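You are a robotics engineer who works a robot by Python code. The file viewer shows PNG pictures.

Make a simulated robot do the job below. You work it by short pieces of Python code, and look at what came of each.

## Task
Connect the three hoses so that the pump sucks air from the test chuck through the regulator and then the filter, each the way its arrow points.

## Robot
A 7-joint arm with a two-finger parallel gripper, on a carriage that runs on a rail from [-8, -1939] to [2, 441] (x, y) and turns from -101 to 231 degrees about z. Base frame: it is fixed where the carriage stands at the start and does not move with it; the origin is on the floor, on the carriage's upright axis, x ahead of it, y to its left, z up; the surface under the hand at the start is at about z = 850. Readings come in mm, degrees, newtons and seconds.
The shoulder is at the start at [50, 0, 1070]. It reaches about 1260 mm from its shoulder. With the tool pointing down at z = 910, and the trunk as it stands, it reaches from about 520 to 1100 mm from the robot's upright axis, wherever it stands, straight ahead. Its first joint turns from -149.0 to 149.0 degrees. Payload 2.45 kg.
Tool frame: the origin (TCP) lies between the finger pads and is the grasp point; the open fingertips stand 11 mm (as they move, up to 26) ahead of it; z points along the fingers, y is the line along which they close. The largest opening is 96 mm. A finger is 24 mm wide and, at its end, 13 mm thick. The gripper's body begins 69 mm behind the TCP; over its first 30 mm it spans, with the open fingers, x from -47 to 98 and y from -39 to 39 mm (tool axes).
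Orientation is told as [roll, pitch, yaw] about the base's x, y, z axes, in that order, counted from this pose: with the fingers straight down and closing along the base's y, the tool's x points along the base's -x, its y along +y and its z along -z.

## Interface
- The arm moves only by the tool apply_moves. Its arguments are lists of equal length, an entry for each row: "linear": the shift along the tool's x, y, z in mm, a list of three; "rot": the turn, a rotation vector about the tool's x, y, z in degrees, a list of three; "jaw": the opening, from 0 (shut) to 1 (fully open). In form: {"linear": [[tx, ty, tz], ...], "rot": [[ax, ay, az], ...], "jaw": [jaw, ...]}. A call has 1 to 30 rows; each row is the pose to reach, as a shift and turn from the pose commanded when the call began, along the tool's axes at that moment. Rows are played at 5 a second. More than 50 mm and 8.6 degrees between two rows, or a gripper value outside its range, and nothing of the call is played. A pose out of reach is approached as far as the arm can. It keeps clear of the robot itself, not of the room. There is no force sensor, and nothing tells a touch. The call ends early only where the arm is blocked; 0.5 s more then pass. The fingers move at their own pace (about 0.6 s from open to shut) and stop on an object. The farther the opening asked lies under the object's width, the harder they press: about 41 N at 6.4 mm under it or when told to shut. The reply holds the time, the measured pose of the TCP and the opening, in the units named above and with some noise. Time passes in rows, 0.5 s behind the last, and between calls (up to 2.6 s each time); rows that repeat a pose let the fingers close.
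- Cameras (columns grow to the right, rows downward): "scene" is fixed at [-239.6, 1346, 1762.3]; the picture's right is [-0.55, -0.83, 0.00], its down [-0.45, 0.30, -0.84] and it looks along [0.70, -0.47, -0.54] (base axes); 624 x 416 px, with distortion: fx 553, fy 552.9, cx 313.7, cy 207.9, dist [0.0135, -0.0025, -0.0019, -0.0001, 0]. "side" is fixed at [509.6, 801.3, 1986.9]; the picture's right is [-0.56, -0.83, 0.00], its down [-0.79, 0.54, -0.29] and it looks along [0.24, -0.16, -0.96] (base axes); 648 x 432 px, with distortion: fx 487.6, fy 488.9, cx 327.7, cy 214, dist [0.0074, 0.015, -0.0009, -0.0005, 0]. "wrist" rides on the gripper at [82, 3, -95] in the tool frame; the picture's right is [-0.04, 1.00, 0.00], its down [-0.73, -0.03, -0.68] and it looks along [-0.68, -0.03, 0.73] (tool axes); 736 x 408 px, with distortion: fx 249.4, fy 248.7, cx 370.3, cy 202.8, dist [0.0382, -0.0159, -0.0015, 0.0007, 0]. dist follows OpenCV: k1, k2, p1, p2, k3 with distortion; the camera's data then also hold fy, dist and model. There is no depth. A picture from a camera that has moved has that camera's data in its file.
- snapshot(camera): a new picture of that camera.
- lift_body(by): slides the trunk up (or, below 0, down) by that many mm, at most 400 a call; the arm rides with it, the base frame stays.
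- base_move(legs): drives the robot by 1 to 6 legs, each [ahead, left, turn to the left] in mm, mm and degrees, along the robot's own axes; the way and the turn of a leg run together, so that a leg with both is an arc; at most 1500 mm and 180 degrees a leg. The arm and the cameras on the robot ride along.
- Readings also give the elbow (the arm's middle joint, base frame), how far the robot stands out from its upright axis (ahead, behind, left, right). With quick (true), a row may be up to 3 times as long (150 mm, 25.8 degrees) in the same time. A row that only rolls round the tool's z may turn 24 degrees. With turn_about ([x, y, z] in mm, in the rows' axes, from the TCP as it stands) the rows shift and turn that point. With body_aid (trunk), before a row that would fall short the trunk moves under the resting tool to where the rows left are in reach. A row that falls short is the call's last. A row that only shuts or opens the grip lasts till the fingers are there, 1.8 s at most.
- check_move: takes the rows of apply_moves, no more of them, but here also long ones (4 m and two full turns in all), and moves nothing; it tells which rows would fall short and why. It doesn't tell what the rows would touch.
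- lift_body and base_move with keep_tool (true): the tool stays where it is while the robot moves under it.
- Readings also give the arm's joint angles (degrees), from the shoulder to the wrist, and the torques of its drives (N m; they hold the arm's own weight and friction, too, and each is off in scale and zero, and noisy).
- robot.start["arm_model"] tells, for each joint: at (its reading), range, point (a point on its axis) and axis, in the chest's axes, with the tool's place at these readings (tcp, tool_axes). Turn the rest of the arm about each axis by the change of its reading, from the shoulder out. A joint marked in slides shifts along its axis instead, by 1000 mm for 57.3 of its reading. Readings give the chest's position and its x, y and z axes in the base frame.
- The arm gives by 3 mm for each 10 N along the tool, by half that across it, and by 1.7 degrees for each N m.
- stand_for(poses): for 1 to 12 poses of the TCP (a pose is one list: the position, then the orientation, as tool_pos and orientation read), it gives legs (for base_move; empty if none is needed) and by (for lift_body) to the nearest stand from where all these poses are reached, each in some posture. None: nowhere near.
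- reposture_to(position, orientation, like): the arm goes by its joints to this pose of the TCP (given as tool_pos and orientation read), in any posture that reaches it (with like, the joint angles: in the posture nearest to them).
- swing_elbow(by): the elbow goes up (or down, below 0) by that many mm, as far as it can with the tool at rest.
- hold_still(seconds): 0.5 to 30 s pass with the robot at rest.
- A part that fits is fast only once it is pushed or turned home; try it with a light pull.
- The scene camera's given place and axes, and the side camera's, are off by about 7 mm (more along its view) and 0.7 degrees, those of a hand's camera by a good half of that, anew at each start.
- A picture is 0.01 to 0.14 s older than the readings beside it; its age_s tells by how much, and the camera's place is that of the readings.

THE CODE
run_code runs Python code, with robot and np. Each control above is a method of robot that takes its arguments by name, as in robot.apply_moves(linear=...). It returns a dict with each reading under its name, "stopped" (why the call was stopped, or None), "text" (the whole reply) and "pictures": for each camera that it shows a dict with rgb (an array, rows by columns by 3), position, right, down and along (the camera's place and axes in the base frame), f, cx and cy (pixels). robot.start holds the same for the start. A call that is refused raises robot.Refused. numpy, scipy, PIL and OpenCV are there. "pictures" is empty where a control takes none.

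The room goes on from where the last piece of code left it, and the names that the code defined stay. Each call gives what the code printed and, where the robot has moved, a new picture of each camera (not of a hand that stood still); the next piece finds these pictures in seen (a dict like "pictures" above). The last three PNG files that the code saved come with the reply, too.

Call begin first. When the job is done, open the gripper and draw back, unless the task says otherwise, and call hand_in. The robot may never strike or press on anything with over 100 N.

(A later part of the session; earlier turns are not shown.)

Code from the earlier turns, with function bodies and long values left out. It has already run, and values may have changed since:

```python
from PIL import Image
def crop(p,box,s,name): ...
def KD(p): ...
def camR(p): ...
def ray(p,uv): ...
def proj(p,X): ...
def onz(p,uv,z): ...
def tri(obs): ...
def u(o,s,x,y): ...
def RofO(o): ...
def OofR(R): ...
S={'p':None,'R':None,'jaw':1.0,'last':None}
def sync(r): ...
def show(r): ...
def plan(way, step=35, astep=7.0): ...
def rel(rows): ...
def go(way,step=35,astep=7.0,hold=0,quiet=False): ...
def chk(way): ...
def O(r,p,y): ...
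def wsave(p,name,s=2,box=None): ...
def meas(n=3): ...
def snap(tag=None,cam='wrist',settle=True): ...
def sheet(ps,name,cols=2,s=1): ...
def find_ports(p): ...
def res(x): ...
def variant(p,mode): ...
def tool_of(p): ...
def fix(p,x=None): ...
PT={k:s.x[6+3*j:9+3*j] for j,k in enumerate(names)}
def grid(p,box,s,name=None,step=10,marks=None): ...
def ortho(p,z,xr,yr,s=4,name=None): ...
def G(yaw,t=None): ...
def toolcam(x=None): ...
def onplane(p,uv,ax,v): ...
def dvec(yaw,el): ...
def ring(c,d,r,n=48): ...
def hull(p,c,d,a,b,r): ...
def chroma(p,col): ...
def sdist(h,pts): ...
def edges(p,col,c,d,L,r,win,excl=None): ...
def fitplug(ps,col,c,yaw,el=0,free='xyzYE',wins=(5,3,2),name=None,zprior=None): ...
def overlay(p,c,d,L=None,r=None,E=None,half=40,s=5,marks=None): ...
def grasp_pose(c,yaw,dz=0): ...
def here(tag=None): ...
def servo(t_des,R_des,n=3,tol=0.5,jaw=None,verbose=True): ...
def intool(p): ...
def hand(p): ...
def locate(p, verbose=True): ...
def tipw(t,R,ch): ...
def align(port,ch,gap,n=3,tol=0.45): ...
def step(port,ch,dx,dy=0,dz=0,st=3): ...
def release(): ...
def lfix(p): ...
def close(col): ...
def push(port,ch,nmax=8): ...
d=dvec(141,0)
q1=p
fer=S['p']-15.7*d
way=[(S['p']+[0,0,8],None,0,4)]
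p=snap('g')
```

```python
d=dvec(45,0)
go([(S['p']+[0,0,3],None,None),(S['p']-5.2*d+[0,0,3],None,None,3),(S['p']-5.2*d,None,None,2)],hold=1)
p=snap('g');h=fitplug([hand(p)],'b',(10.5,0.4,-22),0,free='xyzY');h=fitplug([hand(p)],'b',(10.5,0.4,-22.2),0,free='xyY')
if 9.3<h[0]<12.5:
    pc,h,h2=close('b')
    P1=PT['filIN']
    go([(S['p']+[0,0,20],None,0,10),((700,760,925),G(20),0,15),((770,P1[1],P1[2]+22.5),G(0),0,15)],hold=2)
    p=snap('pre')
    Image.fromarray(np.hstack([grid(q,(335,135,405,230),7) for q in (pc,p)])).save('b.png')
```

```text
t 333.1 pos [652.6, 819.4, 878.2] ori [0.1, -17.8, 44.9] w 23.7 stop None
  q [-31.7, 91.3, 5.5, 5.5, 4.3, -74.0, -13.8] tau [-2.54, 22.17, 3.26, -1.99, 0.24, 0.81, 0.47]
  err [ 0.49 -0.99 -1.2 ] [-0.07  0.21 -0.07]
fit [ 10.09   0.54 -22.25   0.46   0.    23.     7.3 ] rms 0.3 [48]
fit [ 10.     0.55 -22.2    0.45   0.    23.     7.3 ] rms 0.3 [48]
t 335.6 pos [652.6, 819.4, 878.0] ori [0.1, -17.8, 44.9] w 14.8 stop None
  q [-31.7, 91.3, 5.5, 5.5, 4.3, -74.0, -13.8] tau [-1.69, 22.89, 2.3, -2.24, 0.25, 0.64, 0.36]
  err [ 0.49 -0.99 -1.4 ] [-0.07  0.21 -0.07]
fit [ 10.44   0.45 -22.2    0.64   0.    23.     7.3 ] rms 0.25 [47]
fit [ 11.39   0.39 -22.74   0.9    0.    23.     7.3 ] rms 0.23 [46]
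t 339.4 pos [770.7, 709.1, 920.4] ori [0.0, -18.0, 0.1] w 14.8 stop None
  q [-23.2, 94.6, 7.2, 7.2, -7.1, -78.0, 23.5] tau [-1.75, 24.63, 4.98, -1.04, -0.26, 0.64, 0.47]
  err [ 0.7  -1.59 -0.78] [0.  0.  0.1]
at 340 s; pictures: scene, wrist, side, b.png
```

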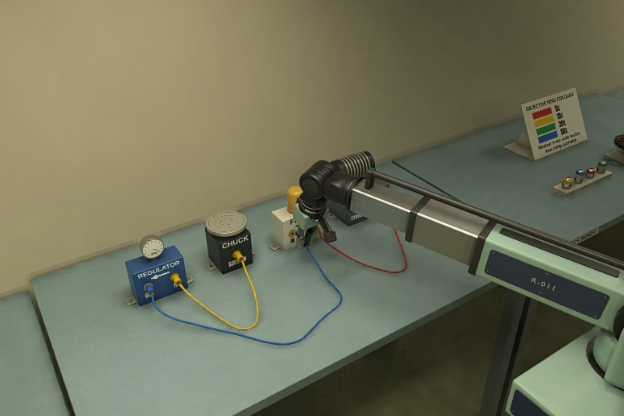

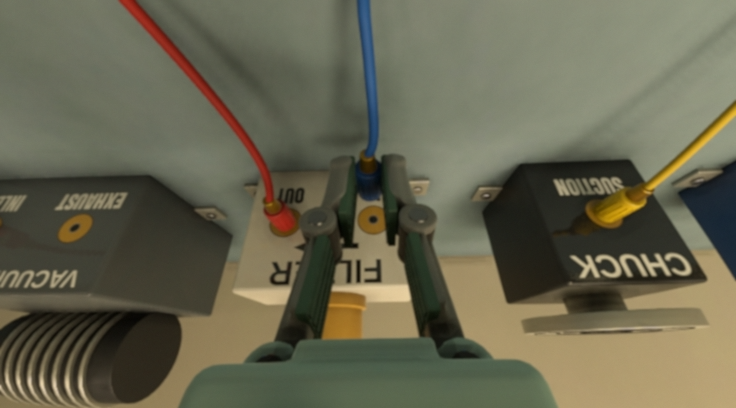

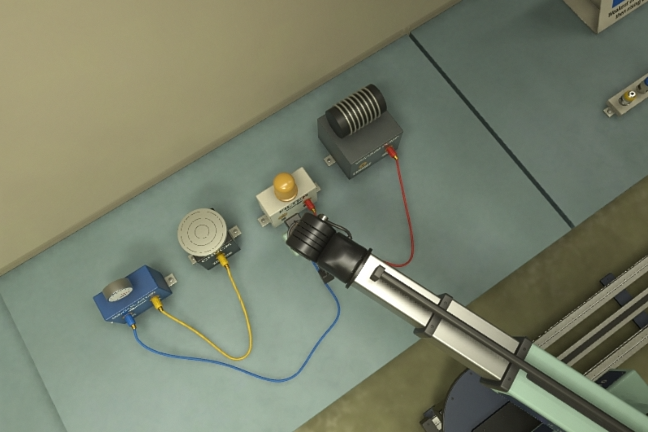

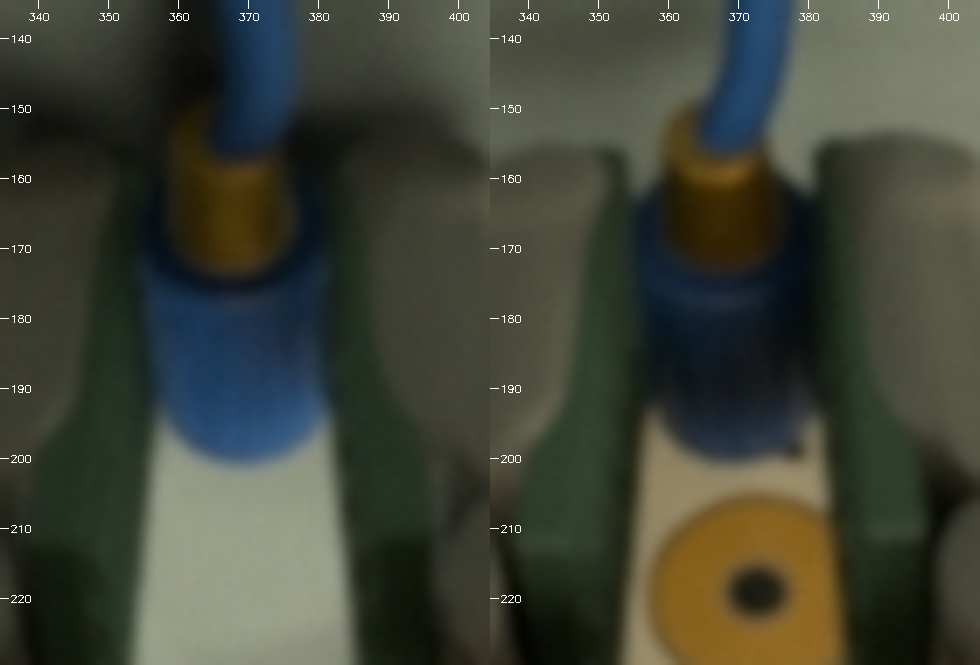

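```python
ch=(10.4,0.5,-22.2)
p=align('filIN',ch,12,n=1)
grid(p,(335,135,405,230),7,'b.png',marks=proj(hand(p),np.array(ch)+[20.5+12,0,0]));
```

```text
loc ['filIN', 'exh'] [ 0.4  -0.03  0.35 -0.   -0.01  0.01] res [-0.   0.1  0.1  0.1]
 tip err [19.85  0.79 -0.16] cmd-est [-0.59  1.33  0.15]
  loc ['exh'] [ 0.06 -0.07  0.31 -0.02 -0.    0.  ] res [-0.   0.2]
 tip err [-0.59  0.29 -0.87] cmd-est [-1.18  1.66 -0.71]
at 342 s; pictures: scene, wrist, side, b.png
```

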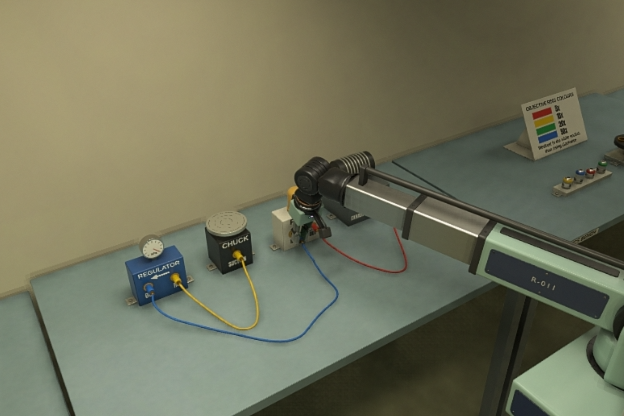

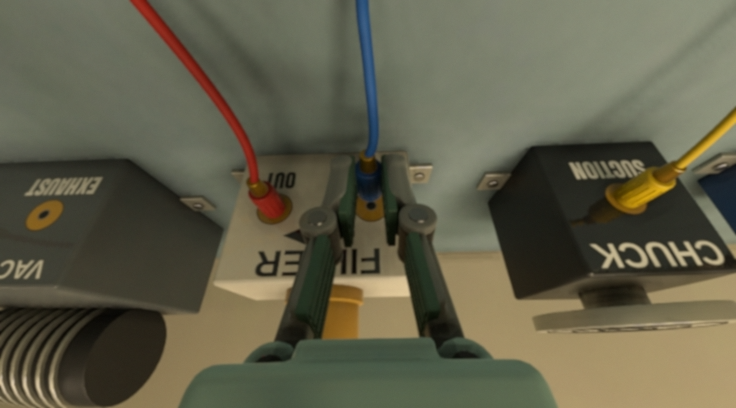

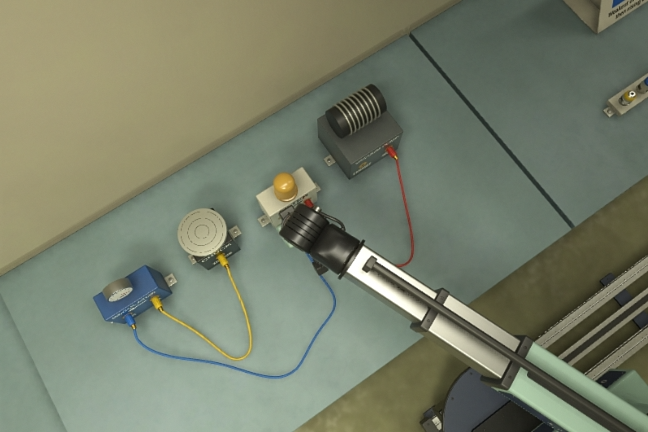

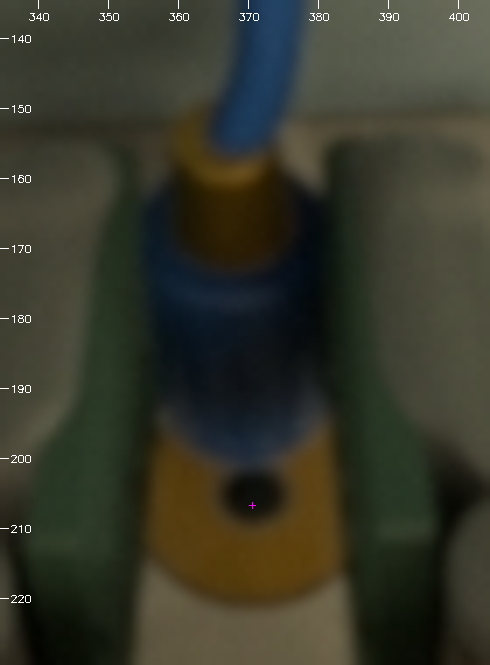

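```python
ps=[step('filIN',ch,8,0,-0.8)]
for i in range(8):
    ps.append(step('filIN',ch,3))
    if S['last']['joint torques'][5]>3.9: break
Image.fromarray(np.hstack([grid(q,(345,140,395,225),4) for q in ps])).save('a.png')
```

```text
tip-port [-4.43  0.06 -0.16] cmd-est [-0.14  1.28 -0.47] rot [-0.02 -0.05  0.1 ] tau [-3.02, 25.63, 5.41, -0.95, -0.12, 0.58, 0.43] w 14.8
tip-port [-0.76  0.15  0.46] cmd-est [-0.81  1.07 -1.09] rot [-0.09 -0.06 -0.07] tau [-3.12, 26.38, 7.08, 0.2, 0.5, 0.87, 0.4] w 14.8
tip-port [0.62 0.32 0.26] cmd-est [ 0.79  0.84 -0.91] rot [-0.2  -0.02 -0.11] tau [-4.25, 25.44, 9.75, 3.2, 0.69, 1.19, 0.29] w 14.8
tip-port [2.42 0.28 0.22] cmd-est [ 1.88  0.86 -1.03] rot [-0.2   0.28 -0.12] tau [-3.49, 27.59, 13.82, 5.53, 0.16, 1.89, 0.27] w 14.8
tip-port [3.7  0.18 0.28] cmd-est [ 3.51  1.06 -1.22] rot [-0.11  0.52 -0.01] tau [-1.25, 27.09, 18.61, 9.42, -0.4, 2.54, 0.26] w 14.8
tip-port [7.45 1.16 1.01] cmd-est [ 2.82  0.04 -1.86] rot [-0.17  0.35 -0.05] tau [-2.09, 26.8, 16.21, 7.66, -0.26, 2.33, 0.42] w 14.8
tip-port [8.05 0.99 0.14] cmd-est [ 5.08  0.13 -1.18] rot [-0.18  0.7  -0.19] tau [-1.38, 28.3, 23.06, 13.62, -0.51, 3.45, 0.39] w 14.8
tip-port [8.82 0.84 0.03] cmd-est [ 7.24  0.35 -1.17] rot [-0.14  0.89 -0.1 ] tau [0.31, 29.24, 31.06, 17.44, -1.23, 4.35, 0.33] w 14.8
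at 352 s; pictures: scene, wrist, side, a.png
```

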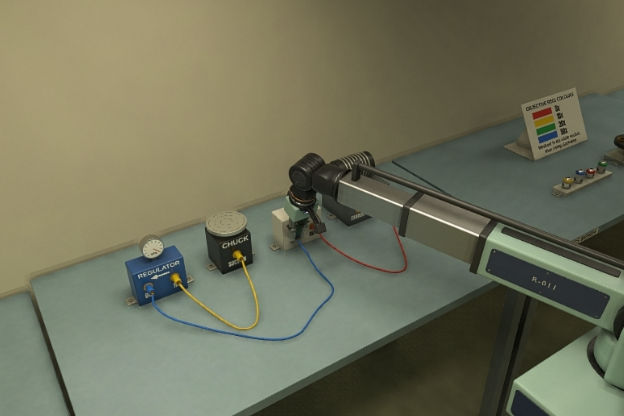

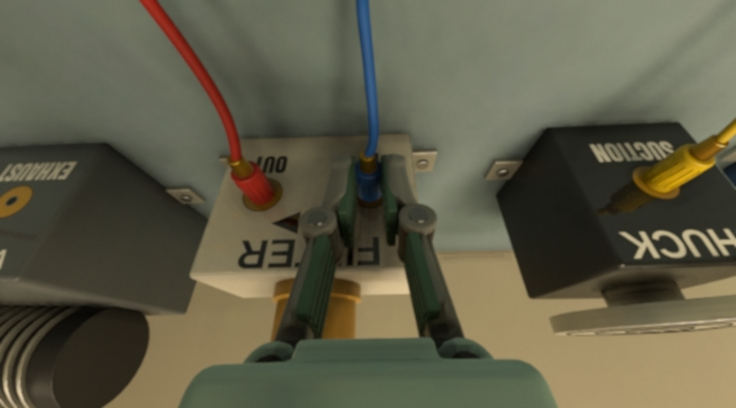

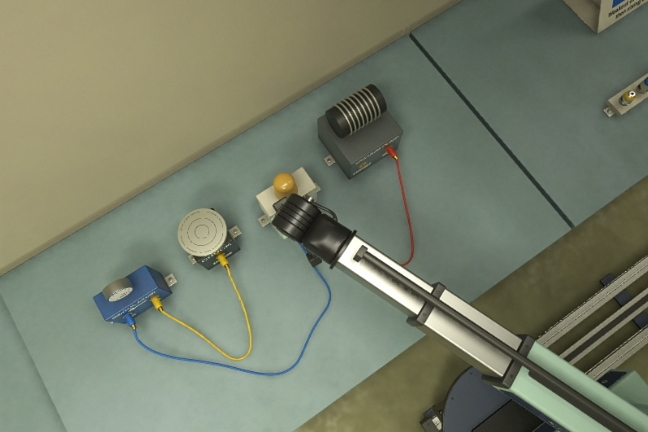

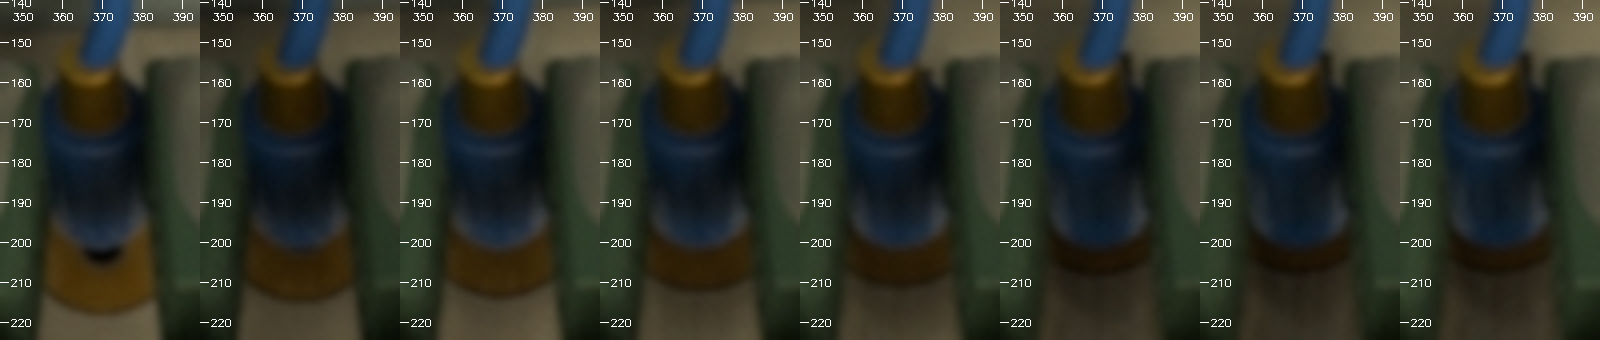

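```python
qa=step('filIN',ch,-8.5);qb=step('filIN',ch,-2.8);qc=step('filIN',ch,2.8)
Image.fromarray(np.hstack([grid(q,(345,140,395,225),5) for q in (ps[-1],qa,qb,qc)])).save('b.png')
release()
go([((765,711,1000),G(0,-5),96/96)],quiet=True)
ims=[]
for yc,keys in ((1079,['regOUT','regIN']),(878,['chuck']),(678,['filIN','filOUT']),(420,['inlet'])):
    go([((765,yc,1000),G(0,0),96/96)],hold=1,quiet=True);q=snap('fin');f=fix(q)
    for k in keys:
        m=proj(f,PT[k]-[12,0,0])[0].round().astype(int)
        ims.append(overlay(f,PT[k]-[11.5,0,0],np.array([1.,0,0]),half=30,s=5))
        ims.append(grid(q,(m[0]-30,m[1]-30,m[0]+30,m[1]+30),5))
Image.fromarray(np.vstack([np.hstack(ims[0::2]),np.hstack(ims[1::2])])).save('a.png')
```

```text
tip-port [9.15 0.87 0.68] cmd-est [-1.28  0.36 -1.38] rot [-0.09  0.08 -0.07] tau [-2.8, 26.02, 8.76, 2.18, 0.13, 1.27, 0.39] w 14.8
tip-port [8.18 0.58 0.36] cmd-est [-2.95  0.65 -0.85] rot [-0.1  -0.32 -0.04] tau [-5.8, 24.55, 2.21, -2.58, 1.26, 0.13, 0.49] w 14.8
tip-port [8.17 1.03 1.08] cmd-est [-0.18  0.18 -1.63] rot [-0.19 -0.2  -0.02] tau [-3.98, 25.15, 8.48, 1.52, 0.7, 0.89, 0.33] w 14.8
at 371 s; pictures: scene, wrist, side, b.png, a.png
```

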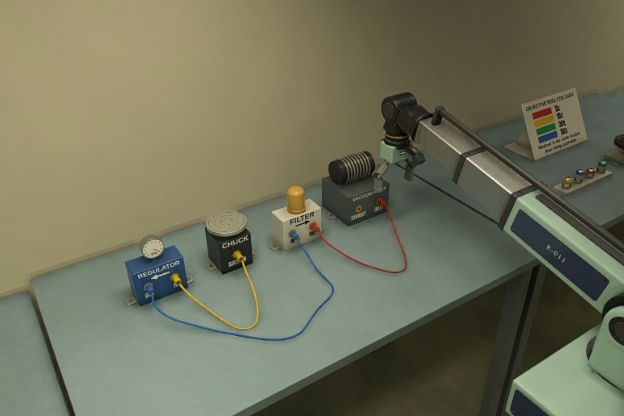

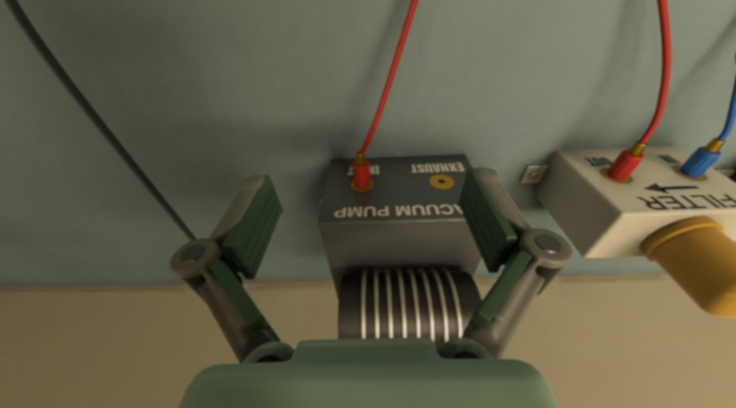

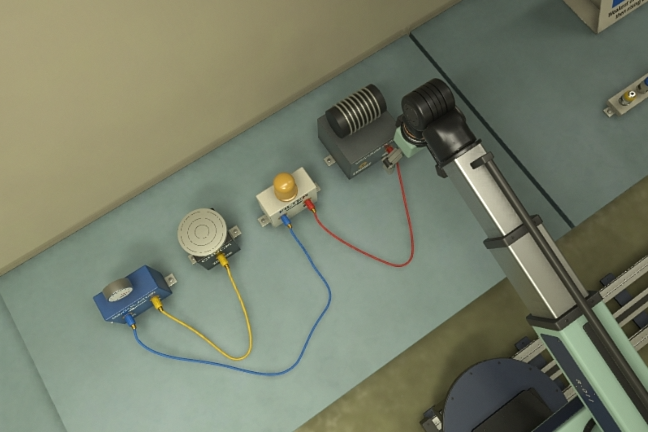

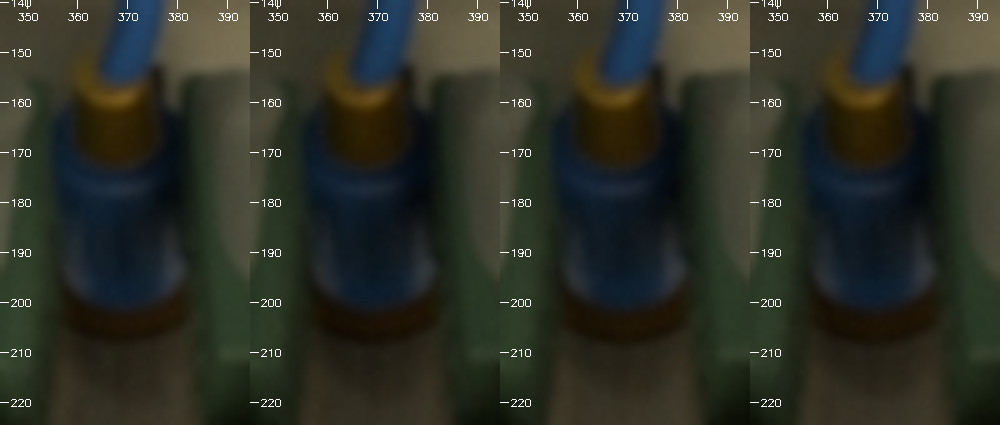

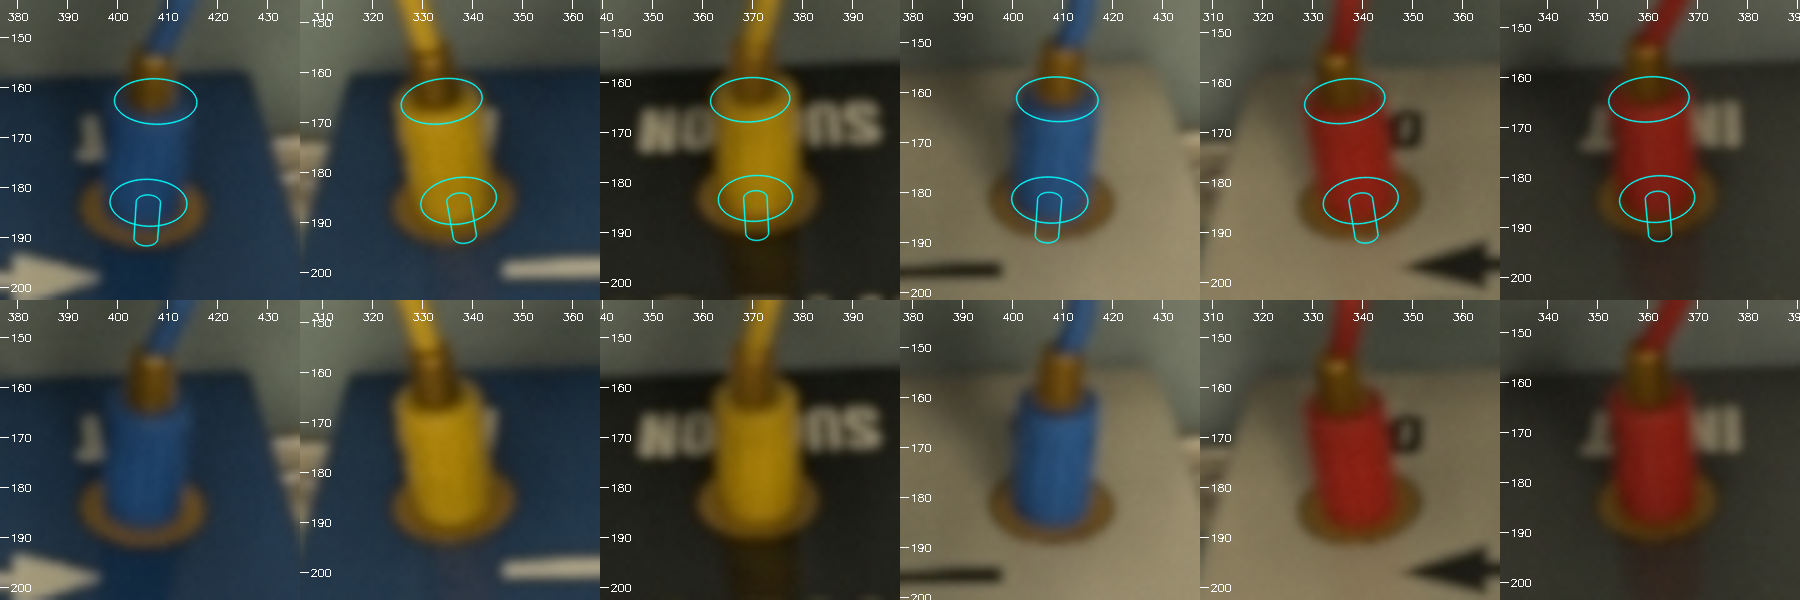

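```python
go([((700,380,1150),G(0,0),1.0)],hold=2)
robot.hold_still(seconds=3)
s0=robot.snapshot(camera='scene')['pictures']['scene'];crop(s0,(110,140,430,360),4,'a.png')
```

```text
t 372.9 pos [702.5, 379.0, 1153.9] ori [0.0, 0.0, -0.1] w 96.1 stop None
  q [4.5, 114.6, 7.4, 7.4, -0.1, -114.6, -4.4] tau [-2.4, 22.45, 22.36, 8.94, 0.01, 0.18, 0.53]
  err [ 2.5 -1.   3.9] [-0.  -0.  -0.1]
at 376 s; pictures: scene, wrist, side, a.png
```

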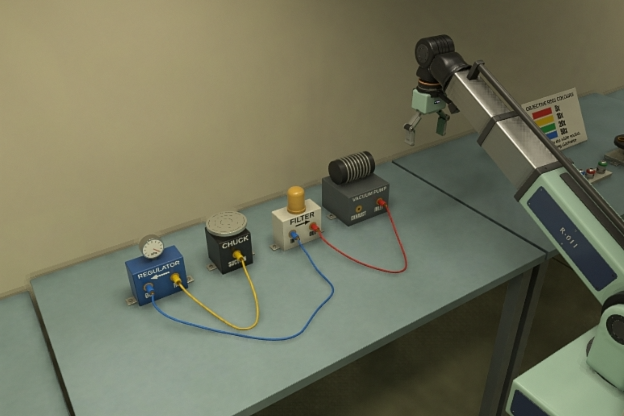

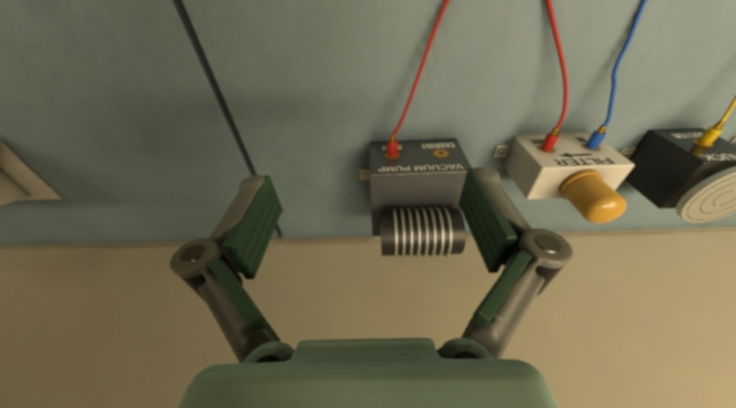

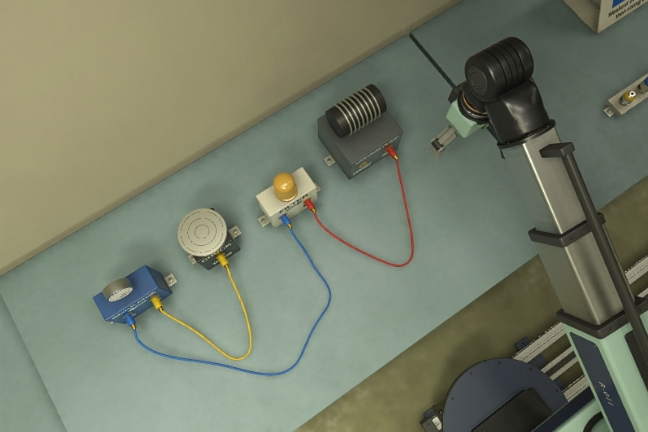

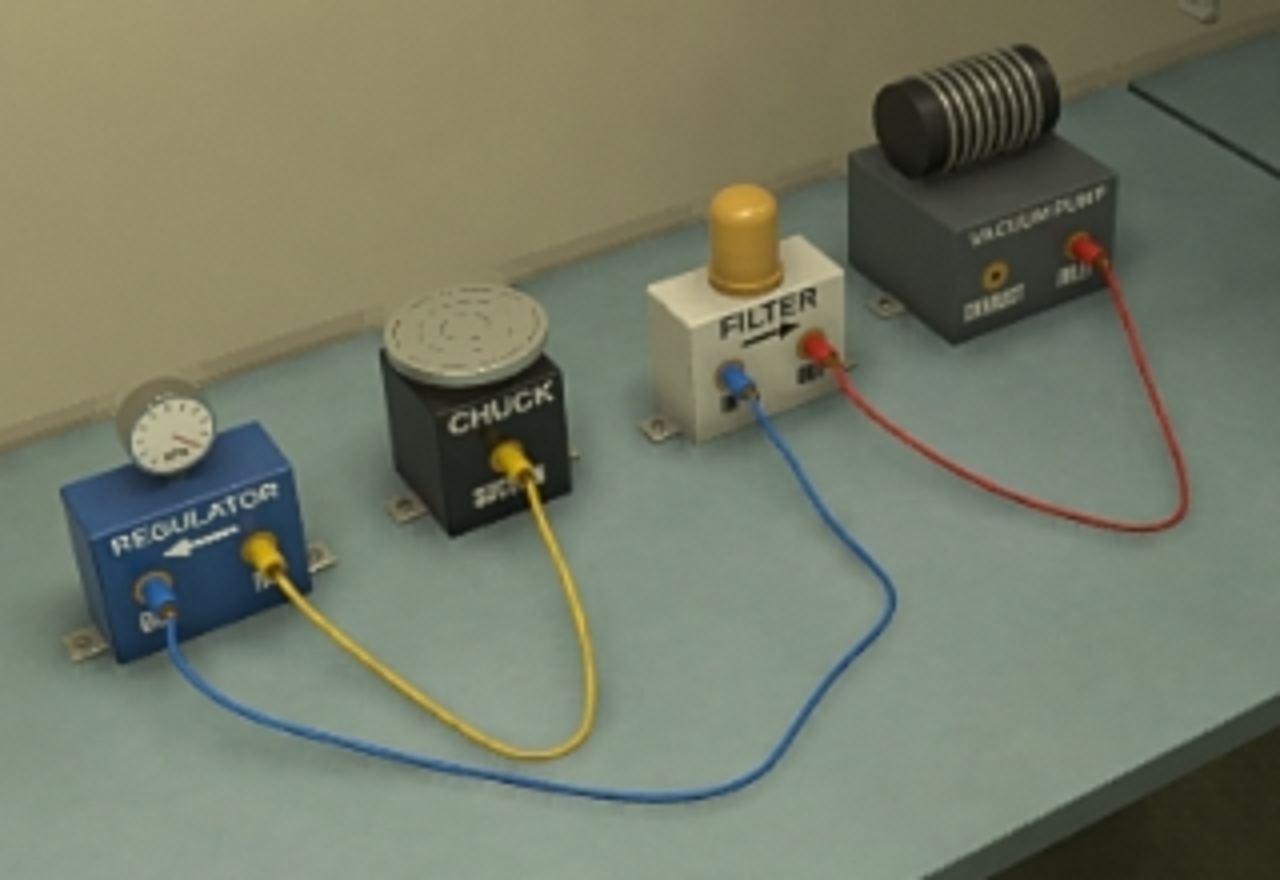

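Request:
hand_in()

```text
Handed in.
```

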